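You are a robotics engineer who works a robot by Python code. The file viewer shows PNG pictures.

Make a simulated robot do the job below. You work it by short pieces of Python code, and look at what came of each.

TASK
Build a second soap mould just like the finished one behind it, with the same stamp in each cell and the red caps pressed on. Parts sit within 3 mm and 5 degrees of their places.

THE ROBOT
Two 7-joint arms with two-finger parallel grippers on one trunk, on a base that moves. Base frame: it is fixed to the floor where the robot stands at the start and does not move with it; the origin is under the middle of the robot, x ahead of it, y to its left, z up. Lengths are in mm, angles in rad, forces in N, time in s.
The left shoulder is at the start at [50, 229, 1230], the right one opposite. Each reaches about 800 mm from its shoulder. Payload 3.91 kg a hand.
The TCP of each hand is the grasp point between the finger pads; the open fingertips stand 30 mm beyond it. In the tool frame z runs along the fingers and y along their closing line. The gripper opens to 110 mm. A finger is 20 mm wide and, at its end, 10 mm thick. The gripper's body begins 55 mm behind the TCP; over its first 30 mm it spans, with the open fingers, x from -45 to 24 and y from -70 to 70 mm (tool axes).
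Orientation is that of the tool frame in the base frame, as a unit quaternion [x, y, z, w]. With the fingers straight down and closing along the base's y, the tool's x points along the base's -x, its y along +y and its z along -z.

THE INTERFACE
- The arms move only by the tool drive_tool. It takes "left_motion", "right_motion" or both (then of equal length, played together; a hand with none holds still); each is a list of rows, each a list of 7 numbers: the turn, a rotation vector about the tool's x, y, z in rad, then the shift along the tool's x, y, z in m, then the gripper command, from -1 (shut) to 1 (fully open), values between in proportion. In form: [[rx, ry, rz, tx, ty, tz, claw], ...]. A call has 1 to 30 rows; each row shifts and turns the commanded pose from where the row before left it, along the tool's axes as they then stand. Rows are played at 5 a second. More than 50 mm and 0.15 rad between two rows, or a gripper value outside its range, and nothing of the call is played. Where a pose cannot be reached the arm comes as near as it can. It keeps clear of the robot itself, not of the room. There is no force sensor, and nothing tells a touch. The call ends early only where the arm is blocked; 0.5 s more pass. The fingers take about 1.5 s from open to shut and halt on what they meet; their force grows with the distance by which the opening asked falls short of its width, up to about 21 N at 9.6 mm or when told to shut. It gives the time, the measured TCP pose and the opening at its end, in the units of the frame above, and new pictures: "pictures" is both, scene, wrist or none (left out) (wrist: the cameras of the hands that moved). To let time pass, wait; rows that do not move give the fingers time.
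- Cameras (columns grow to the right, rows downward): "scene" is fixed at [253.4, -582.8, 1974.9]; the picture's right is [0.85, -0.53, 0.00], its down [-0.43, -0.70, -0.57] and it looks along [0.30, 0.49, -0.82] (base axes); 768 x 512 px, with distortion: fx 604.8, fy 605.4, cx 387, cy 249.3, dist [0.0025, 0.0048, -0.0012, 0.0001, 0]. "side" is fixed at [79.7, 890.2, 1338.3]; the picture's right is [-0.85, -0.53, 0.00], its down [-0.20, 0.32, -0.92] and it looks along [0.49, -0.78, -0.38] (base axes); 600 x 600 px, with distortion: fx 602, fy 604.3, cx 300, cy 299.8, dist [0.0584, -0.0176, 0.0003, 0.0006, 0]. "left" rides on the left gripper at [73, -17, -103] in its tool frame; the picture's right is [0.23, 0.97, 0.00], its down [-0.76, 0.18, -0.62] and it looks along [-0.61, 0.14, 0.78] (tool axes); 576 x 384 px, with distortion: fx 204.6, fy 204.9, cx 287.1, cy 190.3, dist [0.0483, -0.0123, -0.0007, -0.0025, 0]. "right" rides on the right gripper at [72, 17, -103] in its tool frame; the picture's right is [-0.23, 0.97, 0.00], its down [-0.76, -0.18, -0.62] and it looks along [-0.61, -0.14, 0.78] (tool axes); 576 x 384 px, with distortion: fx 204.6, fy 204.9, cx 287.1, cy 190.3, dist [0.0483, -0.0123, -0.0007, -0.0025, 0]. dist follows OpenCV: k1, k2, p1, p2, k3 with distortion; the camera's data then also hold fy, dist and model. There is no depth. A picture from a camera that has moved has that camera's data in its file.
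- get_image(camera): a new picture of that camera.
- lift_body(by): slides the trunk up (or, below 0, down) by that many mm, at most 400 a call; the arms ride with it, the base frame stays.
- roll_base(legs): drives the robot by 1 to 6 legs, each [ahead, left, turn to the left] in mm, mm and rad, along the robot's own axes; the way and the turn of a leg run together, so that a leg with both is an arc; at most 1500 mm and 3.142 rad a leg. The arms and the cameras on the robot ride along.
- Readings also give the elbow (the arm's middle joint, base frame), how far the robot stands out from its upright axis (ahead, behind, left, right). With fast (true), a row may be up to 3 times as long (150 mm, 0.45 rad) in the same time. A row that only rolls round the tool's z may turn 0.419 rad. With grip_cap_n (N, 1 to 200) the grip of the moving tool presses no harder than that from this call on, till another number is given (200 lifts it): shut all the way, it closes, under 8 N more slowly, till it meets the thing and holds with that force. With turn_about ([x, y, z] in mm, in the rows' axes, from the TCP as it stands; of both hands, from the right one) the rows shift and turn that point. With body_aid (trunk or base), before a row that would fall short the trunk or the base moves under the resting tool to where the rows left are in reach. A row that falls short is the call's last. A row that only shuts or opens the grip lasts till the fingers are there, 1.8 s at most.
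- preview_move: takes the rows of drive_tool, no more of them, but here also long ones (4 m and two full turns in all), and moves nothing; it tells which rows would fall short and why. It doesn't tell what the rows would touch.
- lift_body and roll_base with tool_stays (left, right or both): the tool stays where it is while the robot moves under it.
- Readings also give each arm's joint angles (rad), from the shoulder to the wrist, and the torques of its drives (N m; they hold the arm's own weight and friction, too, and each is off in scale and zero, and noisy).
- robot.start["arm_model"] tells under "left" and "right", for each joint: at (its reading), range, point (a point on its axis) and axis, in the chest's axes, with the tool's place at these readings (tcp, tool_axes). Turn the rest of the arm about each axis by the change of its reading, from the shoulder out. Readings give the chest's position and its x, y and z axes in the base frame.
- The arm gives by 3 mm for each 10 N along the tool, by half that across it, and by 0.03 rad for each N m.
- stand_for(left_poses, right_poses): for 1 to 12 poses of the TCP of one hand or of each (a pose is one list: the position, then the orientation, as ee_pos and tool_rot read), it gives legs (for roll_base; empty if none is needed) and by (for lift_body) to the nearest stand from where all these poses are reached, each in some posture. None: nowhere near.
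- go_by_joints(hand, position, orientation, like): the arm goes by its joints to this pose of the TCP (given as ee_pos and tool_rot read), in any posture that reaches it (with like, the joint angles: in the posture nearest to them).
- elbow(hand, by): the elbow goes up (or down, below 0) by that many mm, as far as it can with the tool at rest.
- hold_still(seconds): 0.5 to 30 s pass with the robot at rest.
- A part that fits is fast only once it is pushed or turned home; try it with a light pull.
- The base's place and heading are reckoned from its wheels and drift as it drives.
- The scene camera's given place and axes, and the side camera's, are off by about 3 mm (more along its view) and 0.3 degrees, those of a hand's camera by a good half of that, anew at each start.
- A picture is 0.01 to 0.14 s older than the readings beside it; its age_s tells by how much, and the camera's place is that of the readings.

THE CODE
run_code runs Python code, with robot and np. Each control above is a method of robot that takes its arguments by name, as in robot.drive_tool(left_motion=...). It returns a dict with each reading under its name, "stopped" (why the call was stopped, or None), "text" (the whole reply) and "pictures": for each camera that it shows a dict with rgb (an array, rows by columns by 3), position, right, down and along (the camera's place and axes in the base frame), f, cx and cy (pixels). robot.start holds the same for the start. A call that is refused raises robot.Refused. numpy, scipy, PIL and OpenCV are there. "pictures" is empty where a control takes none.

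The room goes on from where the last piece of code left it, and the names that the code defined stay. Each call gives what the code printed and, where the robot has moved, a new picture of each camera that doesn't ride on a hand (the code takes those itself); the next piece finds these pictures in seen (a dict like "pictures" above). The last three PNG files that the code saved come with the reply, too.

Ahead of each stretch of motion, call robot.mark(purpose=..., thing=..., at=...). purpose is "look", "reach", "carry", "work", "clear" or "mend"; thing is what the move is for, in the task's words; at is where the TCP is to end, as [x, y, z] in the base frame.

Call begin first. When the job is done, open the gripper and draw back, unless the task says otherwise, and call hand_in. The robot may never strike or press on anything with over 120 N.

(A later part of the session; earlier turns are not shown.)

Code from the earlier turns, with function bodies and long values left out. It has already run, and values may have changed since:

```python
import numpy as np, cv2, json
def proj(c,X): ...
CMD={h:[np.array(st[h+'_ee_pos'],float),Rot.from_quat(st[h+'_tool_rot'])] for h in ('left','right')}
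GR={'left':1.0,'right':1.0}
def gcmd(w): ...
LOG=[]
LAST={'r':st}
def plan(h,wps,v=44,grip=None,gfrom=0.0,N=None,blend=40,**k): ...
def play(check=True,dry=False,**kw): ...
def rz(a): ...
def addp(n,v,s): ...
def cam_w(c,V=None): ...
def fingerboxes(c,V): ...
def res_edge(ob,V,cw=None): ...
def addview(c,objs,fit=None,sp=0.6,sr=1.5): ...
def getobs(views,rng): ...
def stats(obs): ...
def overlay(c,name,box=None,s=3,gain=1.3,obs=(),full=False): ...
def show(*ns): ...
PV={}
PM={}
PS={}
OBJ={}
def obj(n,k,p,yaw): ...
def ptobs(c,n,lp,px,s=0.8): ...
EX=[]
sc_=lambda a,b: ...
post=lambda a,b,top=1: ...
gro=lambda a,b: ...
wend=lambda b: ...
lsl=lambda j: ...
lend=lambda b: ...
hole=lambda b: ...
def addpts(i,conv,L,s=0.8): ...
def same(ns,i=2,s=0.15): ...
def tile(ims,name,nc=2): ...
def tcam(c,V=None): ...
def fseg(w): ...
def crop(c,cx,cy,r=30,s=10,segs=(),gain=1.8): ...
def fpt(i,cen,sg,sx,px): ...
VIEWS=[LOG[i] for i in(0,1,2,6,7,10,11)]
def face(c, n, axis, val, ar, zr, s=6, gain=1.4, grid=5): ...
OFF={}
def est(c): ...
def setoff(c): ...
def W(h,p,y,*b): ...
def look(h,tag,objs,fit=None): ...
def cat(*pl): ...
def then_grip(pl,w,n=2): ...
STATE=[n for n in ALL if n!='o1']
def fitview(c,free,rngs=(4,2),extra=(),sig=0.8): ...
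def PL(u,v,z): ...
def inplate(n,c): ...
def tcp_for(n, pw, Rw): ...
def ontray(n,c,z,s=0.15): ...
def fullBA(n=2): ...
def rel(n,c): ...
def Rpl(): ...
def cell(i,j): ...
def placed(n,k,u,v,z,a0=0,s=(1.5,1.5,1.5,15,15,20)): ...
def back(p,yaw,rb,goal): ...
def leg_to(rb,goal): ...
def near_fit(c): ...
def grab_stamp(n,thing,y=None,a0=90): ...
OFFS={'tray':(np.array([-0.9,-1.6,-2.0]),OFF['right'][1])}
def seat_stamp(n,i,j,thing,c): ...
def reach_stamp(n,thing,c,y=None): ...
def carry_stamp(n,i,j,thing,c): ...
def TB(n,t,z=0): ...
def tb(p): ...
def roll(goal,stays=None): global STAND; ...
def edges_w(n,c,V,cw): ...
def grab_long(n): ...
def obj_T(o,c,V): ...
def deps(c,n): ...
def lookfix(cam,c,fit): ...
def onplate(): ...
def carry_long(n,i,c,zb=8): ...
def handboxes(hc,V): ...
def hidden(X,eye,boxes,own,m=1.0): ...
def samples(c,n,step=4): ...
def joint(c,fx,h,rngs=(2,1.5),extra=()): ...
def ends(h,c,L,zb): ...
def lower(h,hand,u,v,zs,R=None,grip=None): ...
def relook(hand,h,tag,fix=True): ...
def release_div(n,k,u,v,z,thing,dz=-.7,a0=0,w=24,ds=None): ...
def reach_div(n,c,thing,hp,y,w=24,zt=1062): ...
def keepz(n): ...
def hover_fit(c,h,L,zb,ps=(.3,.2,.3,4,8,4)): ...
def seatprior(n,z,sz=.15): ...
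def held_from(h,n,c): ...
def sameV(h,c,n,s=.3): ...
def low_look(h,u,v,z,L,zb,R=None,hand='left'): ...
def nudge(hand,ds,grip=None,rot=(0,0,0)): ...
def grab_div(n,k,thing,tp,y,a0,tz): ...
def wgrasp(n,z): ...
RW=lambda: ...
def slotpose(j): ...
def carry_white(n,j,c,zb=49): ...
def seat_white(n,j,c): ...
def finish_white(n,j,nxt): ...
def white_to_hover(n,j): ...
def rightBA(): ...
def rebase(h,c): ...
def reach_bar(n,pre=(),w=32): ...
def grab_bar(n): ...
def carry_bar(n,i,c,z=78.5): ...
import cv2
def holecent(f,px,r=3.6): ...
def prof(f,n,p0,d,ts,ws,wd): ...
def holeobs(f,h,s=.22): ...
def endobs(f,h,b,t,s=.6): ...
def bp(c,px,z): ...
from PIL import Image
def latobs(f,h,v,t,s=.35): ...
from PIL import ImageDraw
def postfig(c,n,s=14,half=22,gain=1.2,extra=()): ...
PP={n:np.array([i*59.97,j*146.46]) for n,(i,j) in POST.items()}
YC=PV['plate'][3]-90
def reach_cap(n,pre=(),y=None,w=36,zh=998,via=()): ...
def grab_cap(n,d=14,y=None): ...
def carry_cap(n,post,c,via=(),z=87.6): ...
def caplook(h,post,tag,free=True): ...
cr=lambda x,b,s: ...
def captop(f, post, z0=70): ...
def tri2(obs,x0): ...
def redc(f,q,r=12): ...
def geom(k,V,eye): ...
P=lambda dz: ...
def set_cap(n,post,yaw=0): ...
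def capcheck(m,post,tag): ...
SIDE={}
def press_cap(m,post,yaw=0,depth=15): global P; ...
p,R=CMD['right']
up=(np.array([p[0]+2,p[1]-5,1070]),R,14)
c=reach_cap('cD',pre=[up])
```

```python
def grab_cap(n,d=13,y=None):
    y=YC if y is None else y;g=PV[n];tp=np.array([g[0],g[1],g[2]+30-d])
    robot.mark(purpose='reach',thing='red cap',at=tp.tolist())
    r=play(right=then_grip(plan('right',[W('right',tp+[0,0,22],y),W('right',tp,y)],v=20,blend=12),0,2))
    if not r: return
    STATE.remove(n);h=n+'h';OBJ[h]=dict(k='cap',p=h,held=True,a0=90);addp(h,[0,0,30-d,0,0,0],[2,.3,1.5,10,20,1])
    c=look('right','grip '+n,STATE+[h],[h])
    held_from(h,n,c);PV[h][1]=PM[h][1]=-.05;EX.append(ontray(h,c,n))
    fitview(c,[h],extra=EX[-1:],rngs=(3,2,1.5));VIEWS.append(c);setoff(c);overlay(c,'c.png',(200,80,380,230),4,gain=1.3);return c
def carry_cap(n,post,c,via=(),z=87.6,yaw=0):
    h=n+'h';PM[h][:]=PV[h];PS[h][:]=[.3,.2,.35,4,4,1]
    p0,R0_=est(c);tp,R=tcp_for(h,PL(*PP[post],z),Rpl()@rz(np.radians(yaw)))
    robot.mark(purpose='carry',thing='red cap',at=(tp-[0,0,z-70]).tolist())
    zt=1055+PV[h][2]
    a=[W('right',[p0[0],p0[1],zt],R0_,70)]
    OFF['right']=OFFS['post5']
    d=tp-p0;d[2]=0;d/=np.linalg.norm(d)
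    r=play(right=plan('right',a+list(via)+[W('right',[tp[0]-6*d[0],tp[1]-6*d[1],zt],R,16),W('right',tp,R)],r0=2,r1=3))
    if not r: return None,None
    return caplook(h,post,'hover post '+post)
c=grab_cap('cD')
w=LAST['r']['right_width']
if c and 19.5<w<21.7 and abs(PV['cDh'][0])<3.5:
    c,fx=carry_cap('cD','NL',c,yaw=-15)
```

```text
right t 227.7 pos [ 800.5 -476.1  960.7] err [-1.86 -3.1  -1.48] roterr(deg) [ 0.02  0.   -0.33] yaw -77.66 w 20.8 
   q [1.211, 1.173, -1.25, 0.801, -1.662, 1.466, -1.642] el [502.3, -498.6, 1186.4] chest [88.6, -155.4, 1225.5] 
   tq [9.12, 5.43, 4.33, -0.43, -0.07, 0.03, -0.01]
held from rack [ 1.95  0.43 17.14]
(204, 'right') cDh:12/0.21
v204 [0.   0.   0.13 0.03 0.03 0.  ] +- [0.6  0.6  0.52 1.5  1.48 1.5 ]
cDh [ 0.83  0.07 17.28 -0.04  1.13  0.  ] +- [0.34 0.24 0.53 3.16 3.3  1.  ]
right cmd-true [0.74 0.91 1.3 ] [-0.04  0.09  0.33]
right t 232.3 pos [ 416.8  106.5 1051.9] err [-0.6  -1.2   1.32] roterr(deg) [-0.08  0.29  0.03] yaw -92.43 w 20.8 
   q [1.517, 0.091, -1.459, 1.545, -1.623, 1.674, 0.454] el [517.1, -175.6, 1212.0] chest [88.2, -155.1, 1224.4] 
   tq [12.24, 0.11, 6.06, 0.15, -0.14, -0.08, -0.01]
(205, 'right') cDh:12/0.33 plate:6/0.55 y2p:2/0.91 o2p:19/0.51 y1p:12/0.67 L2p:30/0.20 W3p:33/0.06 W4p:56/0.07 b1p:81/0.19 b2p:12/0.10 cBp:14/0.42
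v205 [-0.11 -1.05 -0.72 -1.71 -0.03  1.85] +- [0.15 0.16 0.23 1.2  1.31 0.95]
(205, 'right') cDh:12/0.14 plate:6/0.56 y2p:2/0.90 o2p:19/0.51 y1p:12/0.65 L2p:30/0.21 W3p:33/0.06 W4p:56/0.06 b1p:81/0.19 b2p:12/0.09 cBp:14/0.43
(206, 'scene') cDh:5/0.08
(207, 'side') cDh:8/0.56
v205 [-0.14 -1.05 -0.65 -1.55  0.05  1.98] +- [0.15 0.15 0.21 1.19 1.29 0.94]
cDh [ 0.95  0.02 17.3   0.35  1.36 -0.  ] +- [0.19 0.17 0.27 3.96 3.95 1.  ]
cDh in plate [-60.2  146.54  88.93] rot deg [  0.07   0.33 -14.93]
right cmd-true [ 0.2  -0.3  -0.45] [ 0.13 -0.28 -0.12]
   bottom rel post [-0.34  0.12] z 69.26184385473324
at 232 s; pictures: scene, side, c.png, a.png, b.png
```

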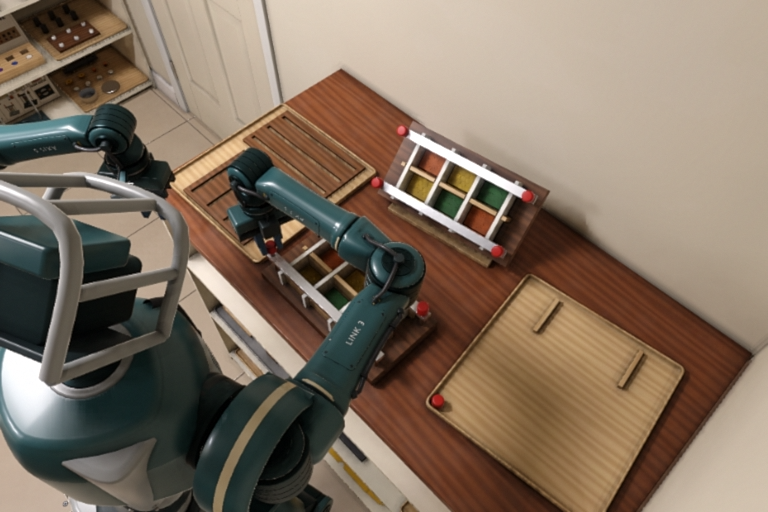

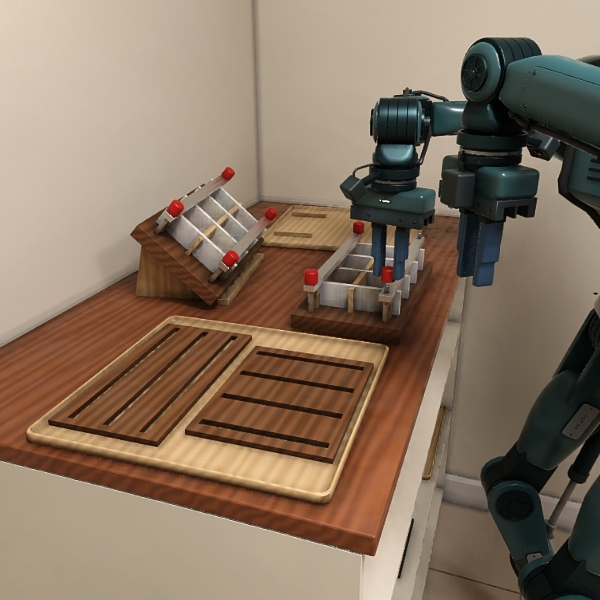

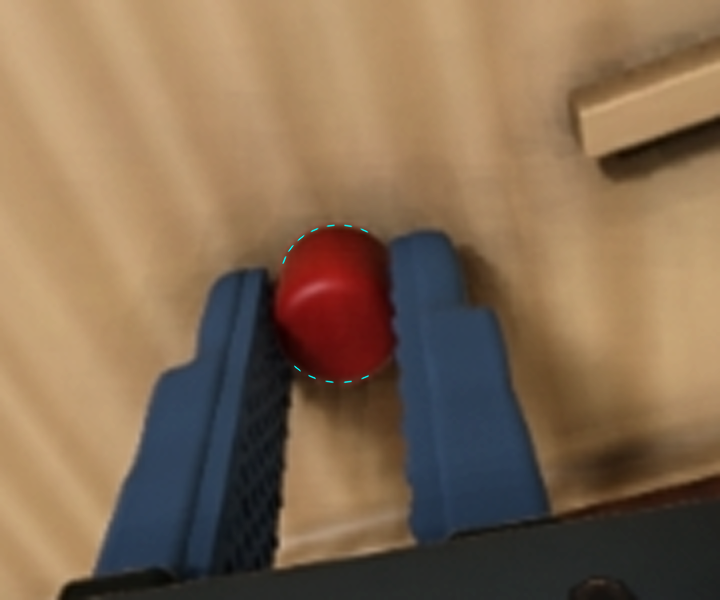

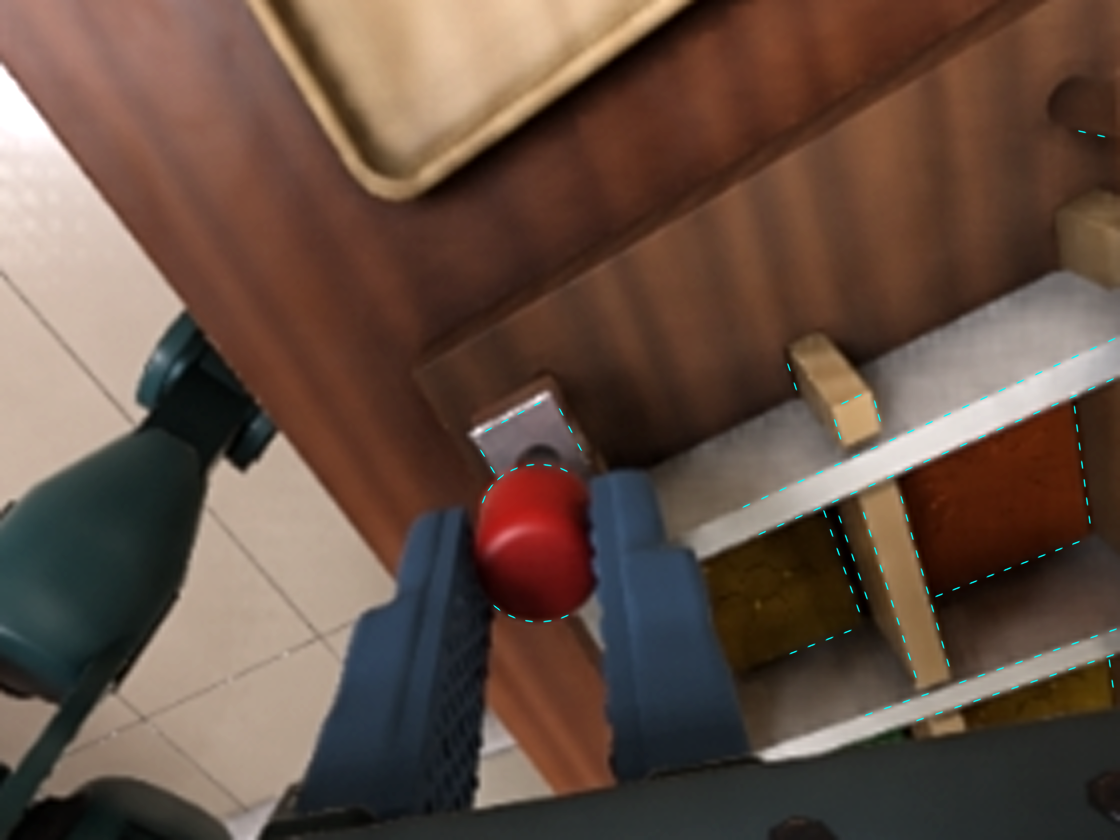

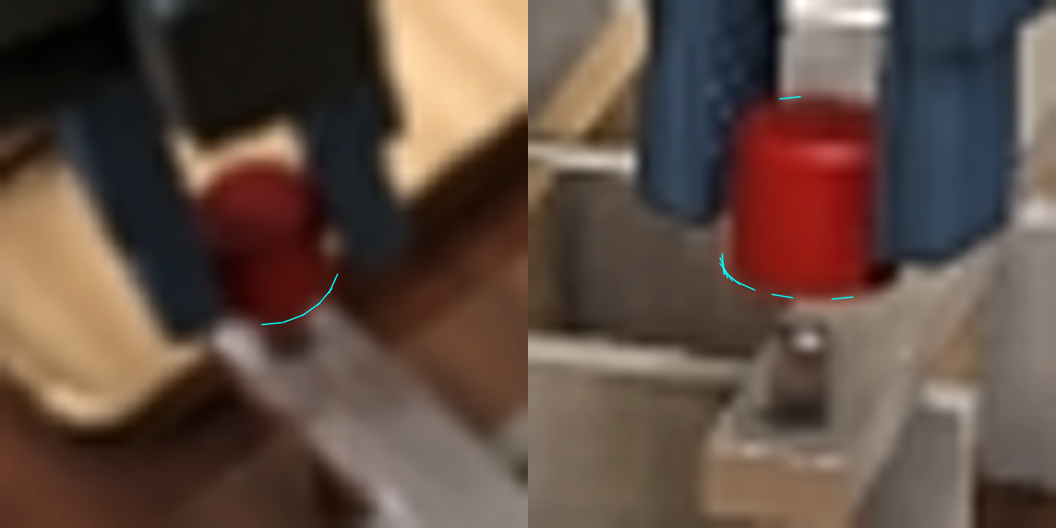

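```python
def rowprof(m,post,ks=('loose','pressed')):
    for k in ks:
        f=SIDE[m,k];q=proj(cam_w(f,PV),PL(*PP[post],62))[0];x,y=int(round(q[0])),int(q[1]);a=f['rgb'][y-12:y+12,x-1:x+2].mean(1);print(k,'R-G',(a@[1,-1,0]).round(0),'\n    G',a[:,1].round(0))
c=set_cap('cD','NL',yaw=-15)
if c and PV['cDp'][2]<71:
    c=press_cap('cDp','NL',yaw=-15);rowprof('cDp','NL')
```

```text
right t 233.6 pos [ 416.7  105.8 1030.9] err [-0.84 -1.88 -1.05] roterr(deg) [-0.14  0.06 -0.54] yaw -93.08 w 20.8 
   q [1.489, 0.091, -1.487, 1.548, -1.656, 1.646, 0.466] el [519.0, -174.5, 1198.4] chest [88.0, -155.1, 1224.4] 
   tq [10.81, -1.07, 5.0, 0.04, 0.31, 0.37, -0.04]
(208, 'right') cDh:5/0.10 plate:12/1.28 o2p:19/0.53 y1p:9/0.99 L2p:32/0.13 W3p:8/0.09 W4p:60/0.09 b1p:87/0.25 b2p:12/0.07 cBp:14/0.30
v208 [-0.15  0.4  -0.61 -1.17 -0.42  2.05] +- [0.14 0.14 0.21 1.22 1.28 0.93]
cDh [ 0.83  0.07 17.6  -0.05  1.14  0.  ] +- [0.15 0.19 0.52 4.   4.   1.  ]
cDh in plate [-59.83 146.29  69.22] rot deg [ -0.06  -0.25 -15.47]
right cmd-true [ 0.15 -0.3   0.32] [ 0.16 -0.05  0.35]
right t 234.1 pos [ 416.7  105.  1030.9] err [-0.84 -2.68 -1.05] roterr(deg) [-0.06  0.14 -0.05] yaw -92.59 w 28.6 
   q [1.487, 0.093, -1.491, 1.555, -1.658, 1.644, 0.464] el [519.0, -174.5, 1198.4] chest [88.1, -155.2, 1224.4] 
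   tq [12.16, -0.14, 5.93, 0.18, -0.13, -0.01, 0.03]
(209, 'right') plate:8/0.57 o2p:18/0.44 y1p:6/0.84 L2p:32/0.14 W3p:7/0.12 W4p:57/0.07 b1p:87/0.25 b2p:19/0.17 cBp:14/0.44 cDp:17/0.12
v209 [-0.57  0.33 -0.18 -1.49 -0.43  1.63] +- [0.13 0.14 0.2  1.22 1.28 0.92]
cDp [-59.85 146.64  69.43   0.11  -0.23  -0.  ] +- [0.28 0.4  0.67 4.99 4.94 1.  ]
right cmd-true [1.1  0.96 1.36] [ 0.13 -0.13 -0.02]
loose captop 69.75
right t 237.0 pos [ 418.5  108.3 1045.1] err [-0.07 -1.77 14.15] roterr(deg) [ 0.34 -0.37 -0.32] yaw -92.76 w 0.0 
   q [1.51, 0.086, -1.471, 1.538, -1.644, 1.66, 0.456] el [517.0, -174.9, 1206.6] chest [88.4, -156.2, 1224.5] 
   tq [1.41, -1.71, -3.86, -0.47, 0.3, -0.53, 0.02]
(211, 'right') plate:10/0.52 y2p:1/1.08 o2p:19/0.49 y1p:20/0.58 L2p:30/0.12 W3p:24/0.05 W4p:65/0.06 b1p:79/0.16 b2p:9/0.11 cBp:14/0.26
v211 [-0.52 -0.06 -0.07 -1.69 -0.21  1.98] +- [0.15 0.15 0.23 1.21 1.28 0.95]
tips above plate 71.04172394916088 deflection [ 0.6   0.68 16.24]
right t 238.3 pos [ 418.7  108.  1049.5] err [ 0.13 -2.07 -0.45] roterr(deg) [-0.06 -0.28 -0.32] yaw -92.76 w 32.0 
   q [1.52, 0.086, -1.464, 1.539, -1.63, 1.672, 0.459] el [515.0, -175.9, 1210.4] chest [88.0, -155.1, 1224.9] 
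   tq [12.45, 0.02, 6.09, -0.31, -0.09, -0.03, -0.02]
(213, 'right') plate:5/0.43 y2p:1/0.48 o2p:19/0.53 y1p:8/0.79 L2p:27/0.15 W3p:26/0.03 W4p:49/0.06 b1p:78/0.19 b2p:22/0.14 cBp:14/0.24 cDp:16/0.25
v213 [-1.11 -0.52 -0.08 -1.61  0.28  2.18] +- [0.14 0.16 0.21 1.22 1.32 0.97]
cDp [-59.91 146.74  69.06   0.19   0.09   0.  ] +- [0.3  0.41 0.73 4.99 4.96 1.  ]
right cmd-true [ 0.46  0.38 -0.24] [0.12 0.22 0.18]
pressed captop 69.67
loose R-G [  9.   9.   9.  10.  16.  32.  57.  80.  93. 102. 110. 117. 120. 120. 118. 117. 116. 115. 112. 106.  98.  88.  71.  50.] 
    G [151. 204. 122.  73.  78.  72.  45.  28.  25.  19.  46.  60.  26.  22.  23.  23.  24.  24.  23.  23.  18.  19.  21.  18.]
pressed R-G [ 10.   9.   9.  11.  16.  33.  57.  79.  92. 100. 107. 114. 119. 119. 119. 119. 118. 117. 114. 109. 103.  92.  75.  52.] 
    G [154. 209. 124.  76.  79.  74.  49.  31.  28.  23.  43.  57.  25.  23.  23.  23.  24.  25.  24.  25.  19.  20.  22.  18.]
at 238 s; pictures: scene, side, a.png, b.png
```

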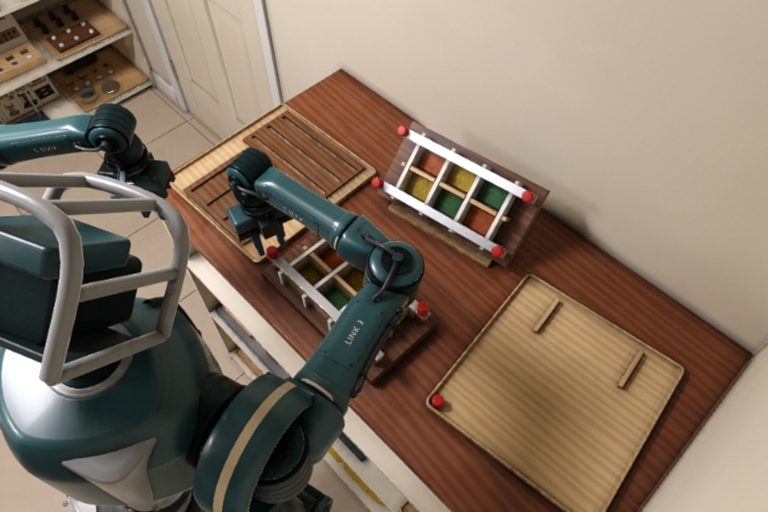

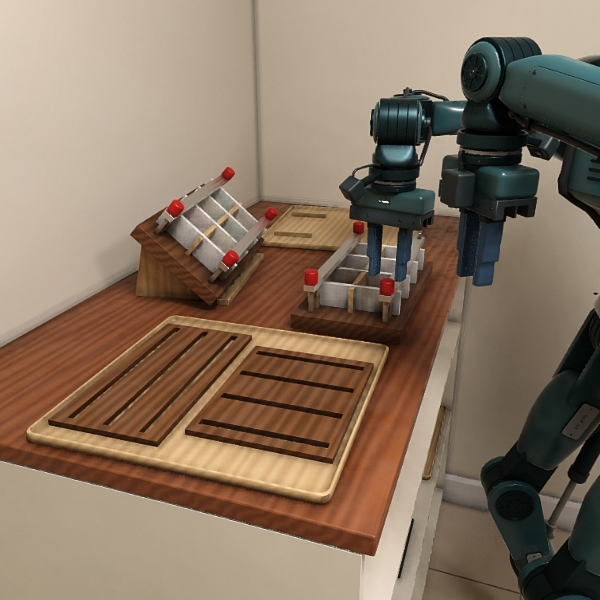

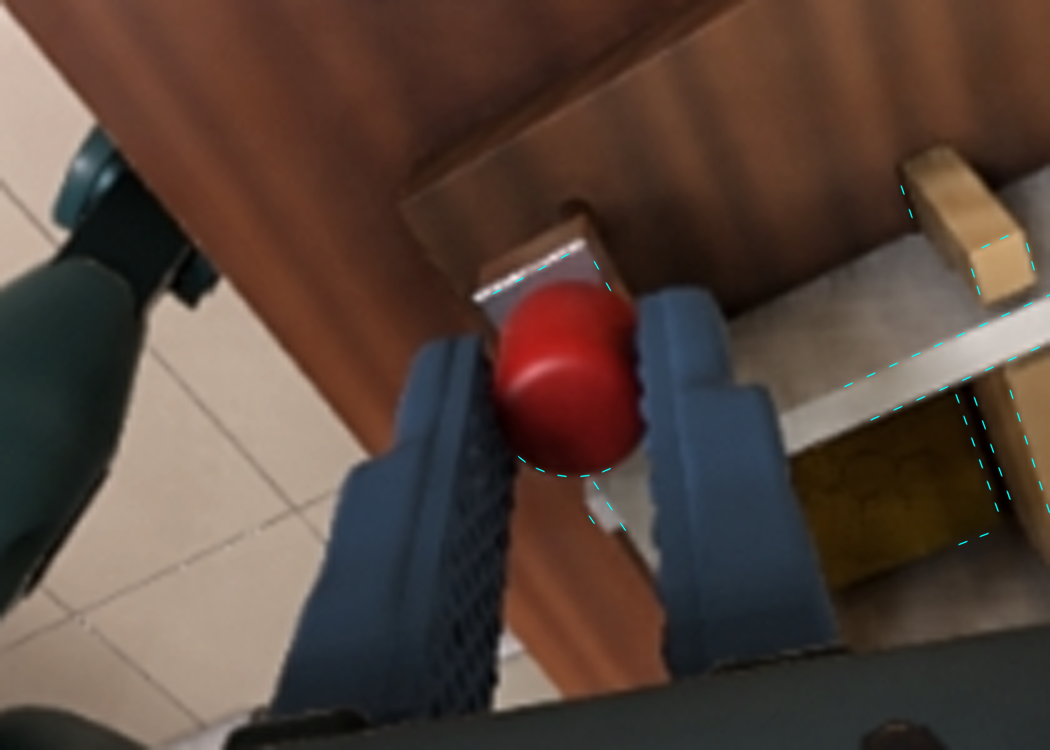

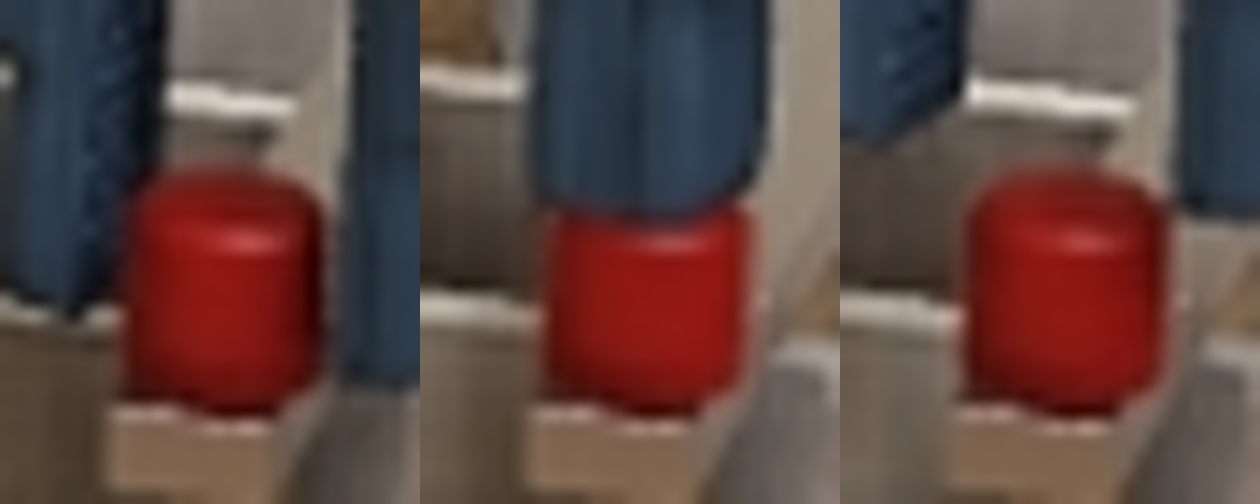

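```python
def pull_test(m,post,yaw=0):
    g=PV[m];top=PL(g[0],g[1],69.8);P=lambda dz:W('right',top+[0,0,30+dz],YC+yaw)
    robot.mark(purpose='work',thing='red cap',at=(top+[0,0,24]).tolist())
    ps=[P(dz) for dz in(-4,-11,-11,-11,-8.5,-6)];gs=[GR['right']]*2+[-1.]*4
    r=play(right=(ps,gs),grip_cap_n=2)
    c=look('right',m+' pull',STATE,['plate']+[x for x in onplate() if x!=m]);fitview(c,[],rngs=(3,2));print('tips',est(c)[0][2]-30-PV['plate'][2],'deflection',est(c)[0]-CMD['right'][0]+OFF['right'][0])
    f=SIDE[m,'pull']=lookfix('side',c,[]);print('captop',captop(f,post))
    q=proj(cam_w(f,PV),PL(*PP[post],62))[0];b=(int(q[0])-15,int(q[1])-18,int(q[0])+15,int(q[1])+18)
    Image.fromarray(np.hstack([cr(SIDE[m,k],b,14) for k in('pressed','pull')])).save('b.png');overlay(c,'a.png',(200,80,380,230),4,gain=1.2);return c
c=pull_test('cDp','NL',yaw=-15);rowprof('cDp','NL',('pressed','pull'))
```

```text
right t 241.5 pos [ 417.8  108.1 1037. ] err [-0.07 -1.48 -1.36] roterr(deg) [-0.2   0.03 -0.03] yaw -92.27 w 21.1 
   q [1.497, 0.084, -1.48, 1.534, -1.642, 1.653, 0.447] el [517.0, -173.2, 1206.4] chest [88.3, -155.0, 1224.9] 
   tq [13.64, -2.05, 7.23, 0.4, 0.28, -0.2, 0.01]
(215, 'right') plate:8/0.57 o2p:19/0.62 y1p:9/0.80 L2p:30/0.12 W3p:9/0.06 W4p:57/0.07 b1p:80/0.26 b2p:13/0.16 cBp:14/0.28
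v215 [-0.46  0.38 -0.88 -1.26  0.02  2.21] +- [0.15 0.15 0.22 1.25 1.3  0.97]
tips 62.044738787758774 deflection [ 0.22  0.95 -1.76]
captop 69.69905215501785
pressed R-G [ 10.   9.   9.  11.  16.  33.  57.  79.  92. 100. 107. 114. 119. 119. 119. 119. 118. 117. 114. 109. 103.  92.  75.  52.] 
    G [154. 209. 124.  76.  79.  74.  49.  31.  28.  23.  43.  57.  25.  23.  23.  23.  24.  25.  24.  25.  19.  20.  22.  18.]
pull R-G [  9.  10.   9.  10.  13.  24.  42.  58.  69.  79.  88.  96. 101. 102. 102. 102. 104. 104. 103.  99.  92.  83.  68.  47.] 
    G [153. 209. 127.  77.  83.  77.  43.  24.  22.  16.  38.  50.  22.  19.  20.  21.  21.  23.  24.  23.  18.  18.  20.  19.]
at 242 s; pictures: scene, side, b.png, a.png
```

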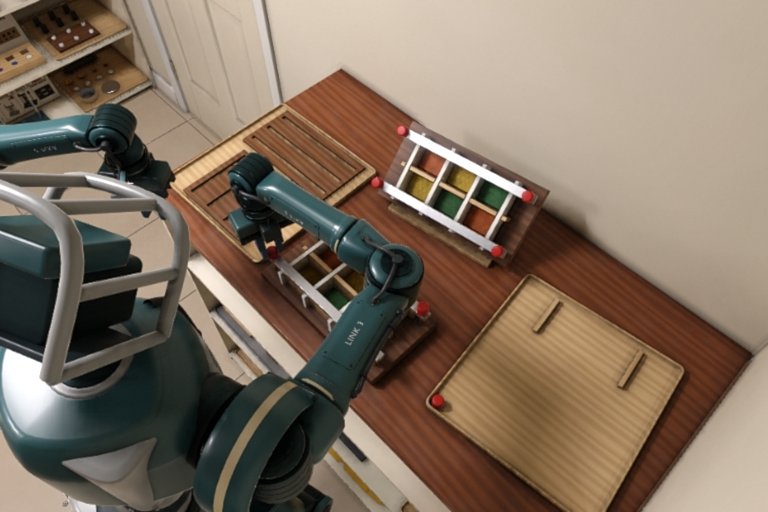

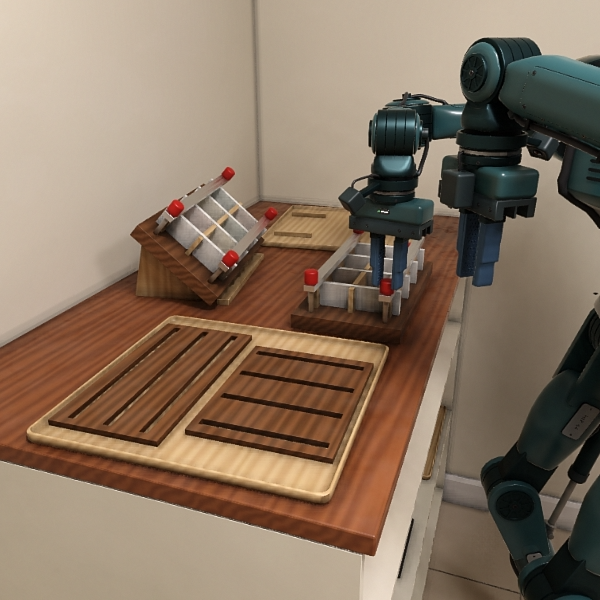

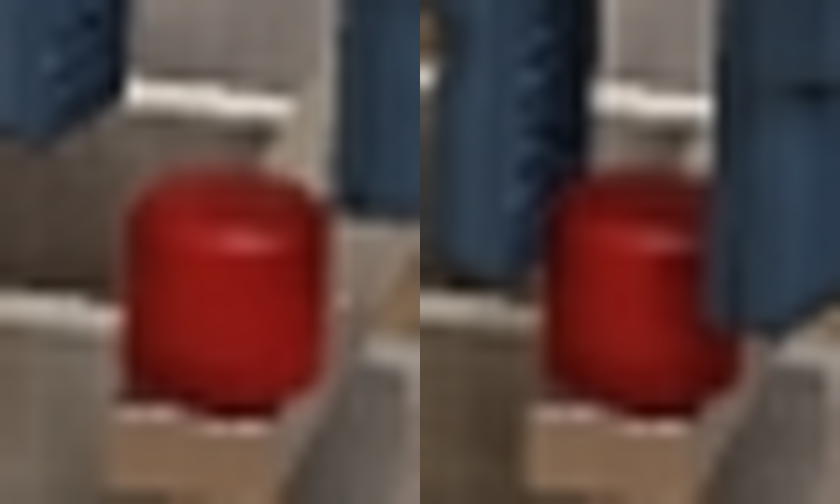

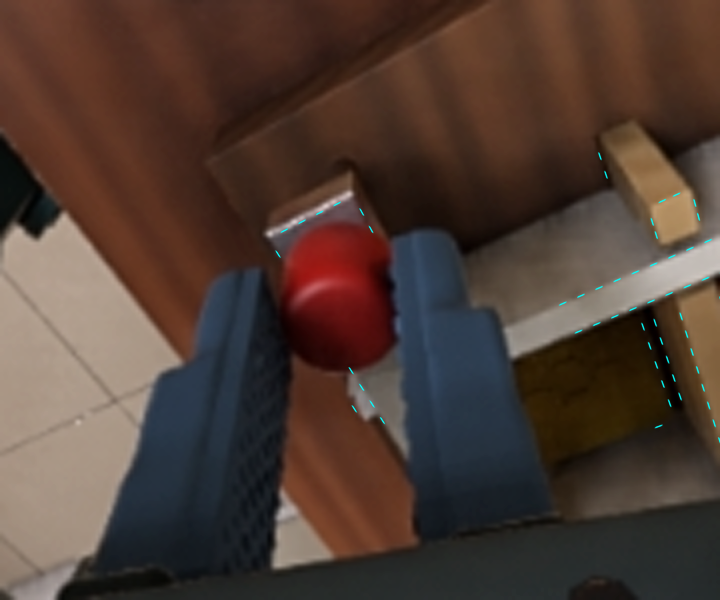

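```python
p,R=CMD['right']
robot.mark(purpose='clear',thing='red cap',at=[p[0],p[1],1068])
r=play(right=([(p,R)],[gcmd(34)]),grip_cap_n=200)
up=(np.array([p[0],p[1],1070]),R,14)
OFF['right']=OFFS['post5']
c=reach_cap('cC',pre=[up],w=34,zh=995)
```

```text
right t 242.1 pos [ 418.1  108.6 1037.6] err [ 0.23 -0.98 -0.76] roterr(deg) [-0.2   0.03 -0.03] yaw -92.27 w 34.7 
   q [1.499, 0.084, -1.48, 1.534, -1.642, 1.653, 0.445] el [518.2, -173.8, 1207.2] chest [88.0, -155.0, 1225.0] 
   tq [12.9, -1.19, 6.24, -0.48, 0.01, 0.12, 0.0]
right t 245.3 pos [ 538.9 -296.   995.6] err [-1.5  -2.37 -0.3 ] roterr(deg) [-0.23  0.   -0.36] yaw -77.82 w 34.7 
   q [1.241, 1.529, -1.388, 2.264, -1.676, 1.468, -0.511] el [432.3, -575.9, 1215.2] chest [87.9, -155.1, 1224.9] 
   tq [4.99, 3.54, 5.14, 0.25, -0.1, -0.02, 0.03]
(217, 'right') cC:24/0.09 fing:39/0.35
v217 [ 0.44 -0.19  0.11 -0.07 -0.16 -0.  ] +- [0.2  0.29 0.53 1.48 1.48 1.5 ]
right cmd-true [0.34 1.1  0.99] [0.13 0.05 0.31]
at 245 s; pictures: scene, side, a.png
```

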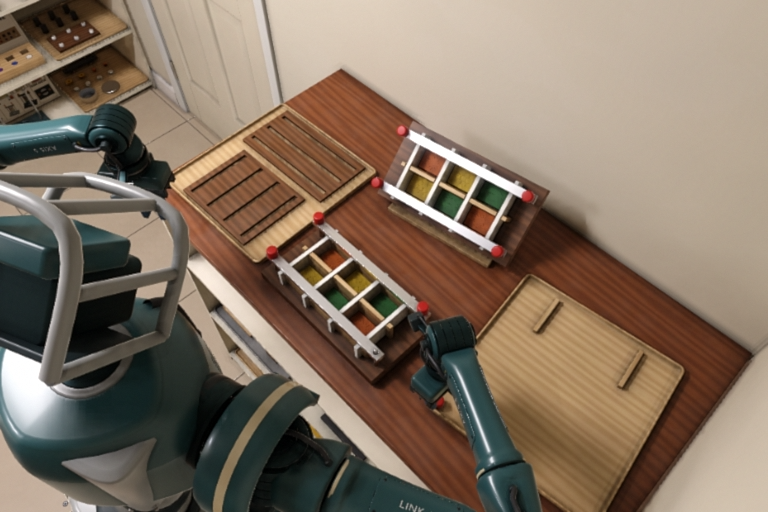

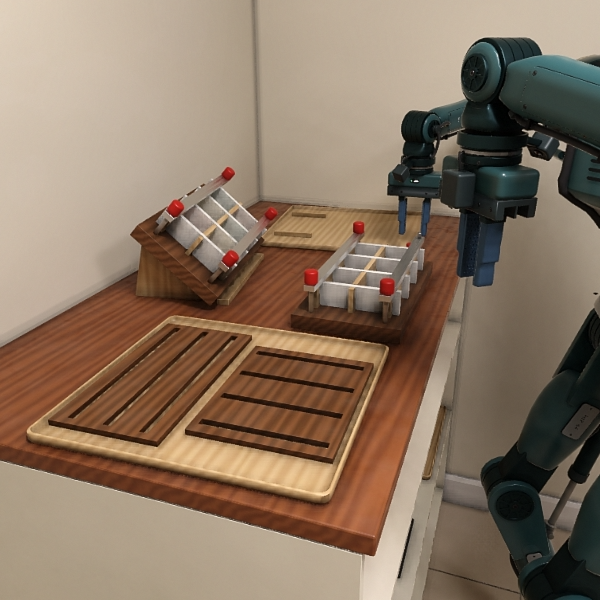

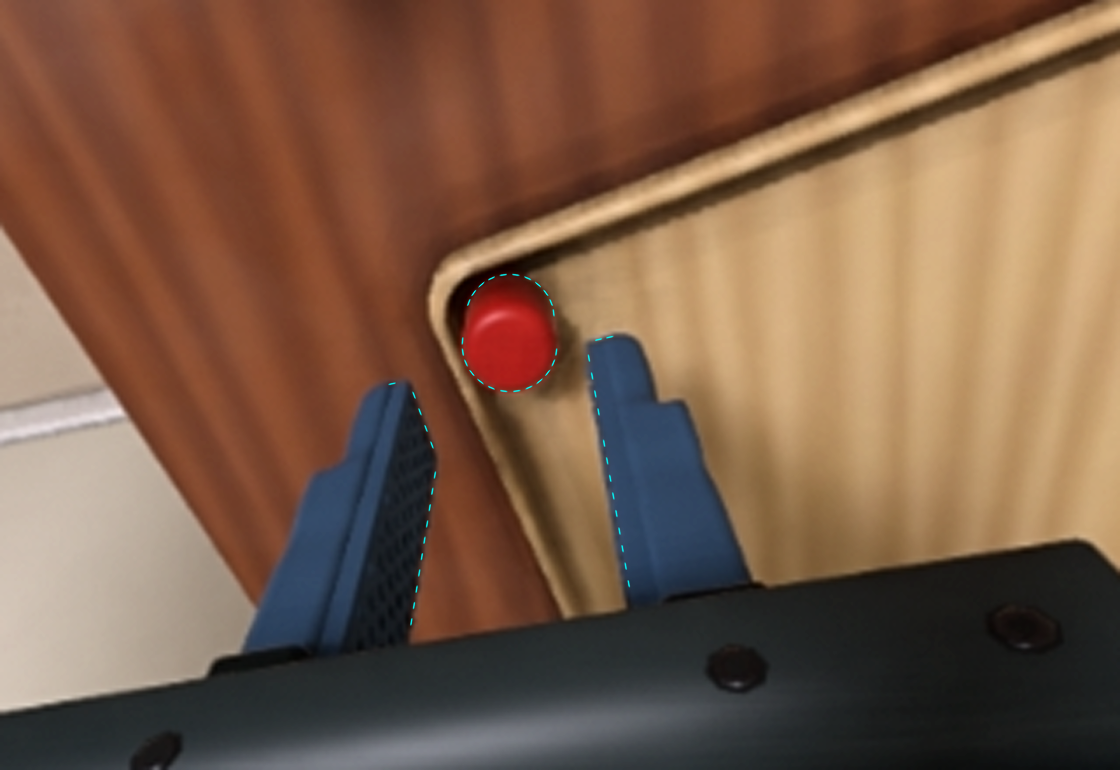

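```python
def rectv(v,z,ctr,half=35,s=7,a=19):
    g=np.arange(-half,half,1/s);A,B=np.meshgrid(g,g);Rz=rz(np.radians(a));X=np.c_[A.ravel(),-B.ravel(),0*A.ravel()]@Rz.T+[ctr[0],ctr[1],z]
    q=proj(cam_w(v,PV),X).astype(np.float32).reshape(len(g),len(g),2);return np.clip(cv2.remap(v['rgb'].astype(np.float32),q[...,0],q[...,1],cv2.INTER_CUBIC)*1.2,0,255).astype(np.uint8)
vv=[x for x in LOG if x.get('id') in(217,190,161,131)]
for v in vv: print(v['id'],Rpl().T@(np.array(est(v)[0])-PV['cC'][:3]))
ims=[]
for v in vv:
    im=Image.fromarray(rectv(v,932.5,PV['cC']));d=ImageDraw.Draw(im)
    for t in range(-30,31,5):
        for t2 in range(-30,31,5): x,y=(35+t)*7,(35+t2)*7;d.ellipse([x-1,y-1,x+1,y+1],fill=(0,255,255))
    ims.append(np.array(im))
Image.fromarray(np.vstack([np.hstack(ims[:2]),np.hstack(ims[2:4])])).save('a.png')
```

```text
131 [ 40.56 -30.28 132.5 ]
161 [-38.47 154.65 124.35]
190 [191.33 -24.35  53.17]
217 [-0.56 -1.41 51.05]
at 245 s; pictures: a.png
```

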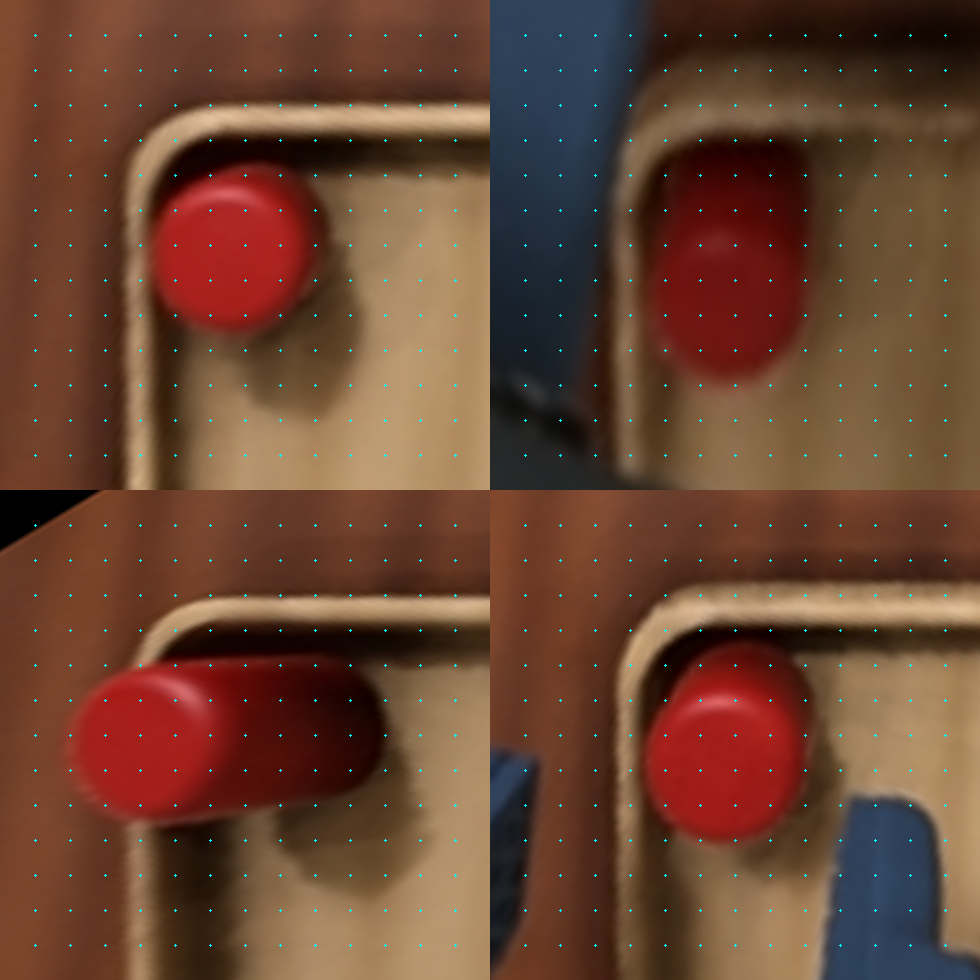

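```python
g=PV['cC'];tp=np.array([g[0],g[1],g[2]+30-7.2])
robot.mark(purpose='reach',thing='red cap',at=tp.tolist())
r=play(right=plan('right',[W('right',tp+[0,0,16],YC),W('right',tp,YC)],v=14,blend=8))
c=look('right','low cC',STATE,['cC','fing']);fitview(c,[],rngs=(3,2,1.5));setoff(c);print(est(c)[0]-tp,'tips z',est(c)[0][2]-30.7)
overlay(c,'a.png',(200,80,380,230),6,gain=1.2)
```

```text
right t 246.8 pos [ 540.7 -295.2  967.3] err [ 0.06 -3.07 -0.35] roterr(deg) [-0.22  0.03  0.03] yaw -77.09 w 34.7 
   q [1.183, 1.504, -1.428, 2.243, -1.744, 1.398, -0.51] el [433.3, -571.3, 1208.1] chest [88.0, -155.1, 1224.9] 
   tq [4.65, 4.15, 5.08, 0.49, -0.15, -0.09, -0.01]
(218, 'right') cC:24/0.15 fing:31/0.32
v218 [ 0.21  0.12 -0.11  0.01 -0.02  0.  ] +- [0.18 0.3  0.5  1.49 1.49 1.5 ]
right cmd-true [-0.25  0.66 -0.13] [ 0.19 -0.03 -0.02]
[0.59 0.44 1.12] tips z 937.0757992873926
at 247 s; pictures: scene, side, a.png
```

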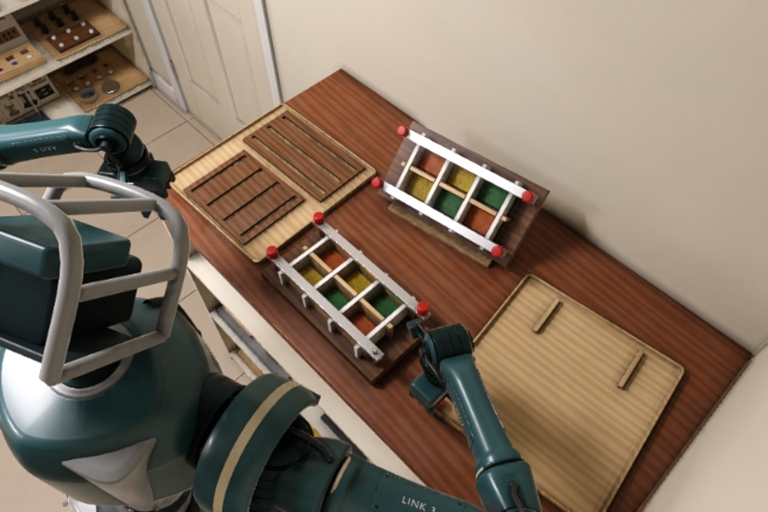

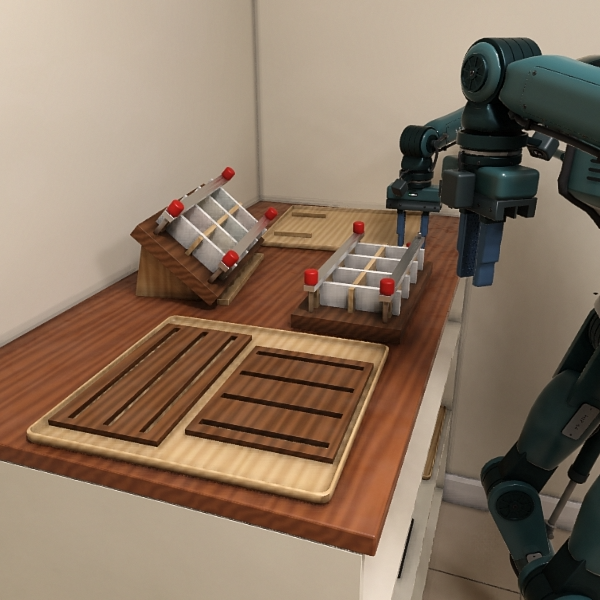

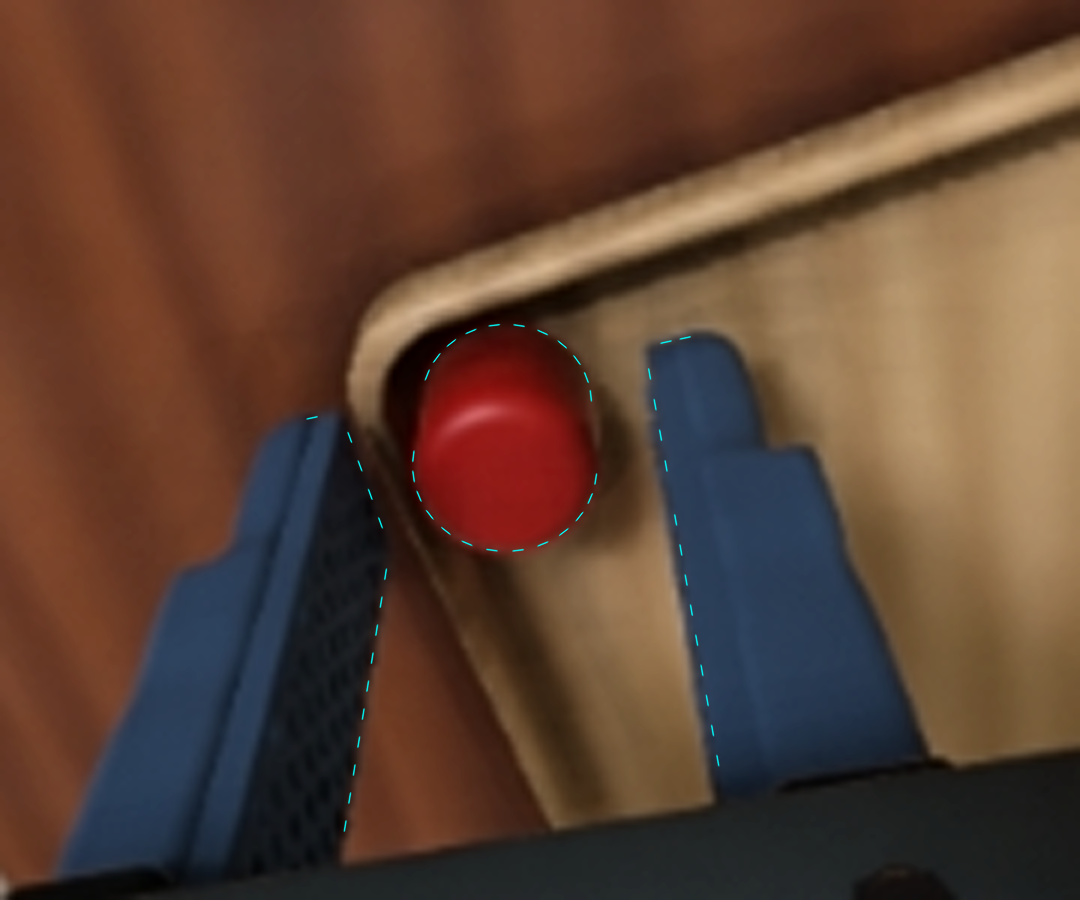

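```python
r=nudge('right',[[-0.6,0,-1.5]]*2)
r=play(right=([tuple(CMD['right'])]*2,[-1.]*2))
n='cC';h='cCh';STATE.remove(n);OBJ[h]=dict(k='cap',p=h,held=True,a0=90);addp(h,[0,0,22.4,0,0,0],[2,.3,1.5,10,20,1])
c=look('right','grip '+n,STATE+[h],[h]);held_from(h,n,c);PV[h][1]=PM[h][1]=-.05;EX.append(ontray(h,c,n))
fitview(c,[h],extra=EX[-1:],rngs=(3,2,1.5));VIEWS.append(c);setoff(c);overlay(c,'c.png',(200,80,380,230),5,gain=1.3)
w=LAST['r']['right_width']
if 19.5<w<21.7 and abs(PV[h][0])<3 and abs(PV[h][1])<.6:
    PP['NR']=np.array([-59.95,-146.6])
    c,fx=carry_cap('cC','NR',c)
```

```text
right t 247.3 pos [ 538.9 -293.6  965.7] err [-1.15 -1.34 -0.45] roterr(deg) [-0.22  0.03  0.03] yaw -77.09 w 34.7 
   q [1.18, 1.504, -1.429, 2.244, -1.747, 1.396, -0.504] el [438.9, -571.9, 1212.9] chest [88.0, -155.0, 1224.9] 
   tq [4.77, 2.99, 5.15, 0.56, -0.06, -0.01, -0.04]
right t 248.3 pos [ 538.8 -293.5  965.8] err [-1.25 -1.24 -0.35] roterr(deg) [-0.22  0.03  0.03] yaw -77.09 w 20.5 
   q [1.18, 1.504, -1.429, 2.244, -1.747, 1.396, -0.504] el [438.9, -571.9, 1212.9] chest [87.9, -155.0, 1224.9] 
   tq [5.05, 3.52, 4.99, 0.13, -0.04, 0.01, -0.01]
held from rack [-1.52  0.66 22.79]
(219, 'right') cCh:11/0.28
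v219 [ 0.    0.   -0.19 -0.01 -0.07  0.  ] +- [0.6  0.6  0.52 1.5  1.48 1.5 ]
cCh [-1.13 -0.16 22.59 -1.12  2.34  0.  ] +- [0.35 0.25 0.54 3.17 3.3  1.  ]
right cmd-true [ 0.71 -0.43 -0.31] [ 0.28 -0.    0.07]
right t 250.2 pos [ 481.1 -178.7 1055.5] err [-0.17 -2.38 -0.39] roterr(deg) [-0.03  0.22 -0.19] yaw -77.66 w 20.5 
   q [1.463, 1.089, -1.351, 2.332, -1.515, 1.695, -0.009] el [522.2, -472.4, 1206.5] chest [89.2, -155.3, 1219.9] 
   tq [7.35, 1.31, 5.0, -0.33, -0.17, -0.1, -0.03]
(220, 'right') cCh:11/0.27 plate:8/1.19 o1p:25/0.37 g2p:20/0.35 L2p:33/0.52 W1p:80/0.09 b1p:53/0.25 b2p:70/0.21 cAp:14/0.44
v220 [-0.25  0.21  0.16  0.52  0.64  1.35] +- [0.13 0.13 0.19 1.32 1.35 0.95]
(220, 'right') cCh:11/0.20 plate:5/0.68 o1p:25/0.38 g2p:20/0.40 L2p:33/0.51 W1p:80/0.09 b1p:53/0.24 b2p:70/0.20 cAp:14/0.49
(222, 'side') cCh:14/0.24
v220 [-0.24  0.21  0.2   0.57  0.84  1.4 ] +- [0.12 0.13 0.19 1.32 1.33 0.95]
cCh [-0.99 -0.16 22.58 -1.08  2.63 -0.  ] +- [0.2  0.17 0.28 3.95 3.95 1.  ]
cCh in plate [ -60.69 -146.17   88.59] rot deg [ 0.24  0.3  -0.22]
right cmd-true [ 0.75 -0.47 -0.08] [-0.01 -0.27  0.18]
   bottom rel post [-0.84  0.51] z 68.91302307232122
at 250 s; pictures: scene, side, c.png, a.png, b.png
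```

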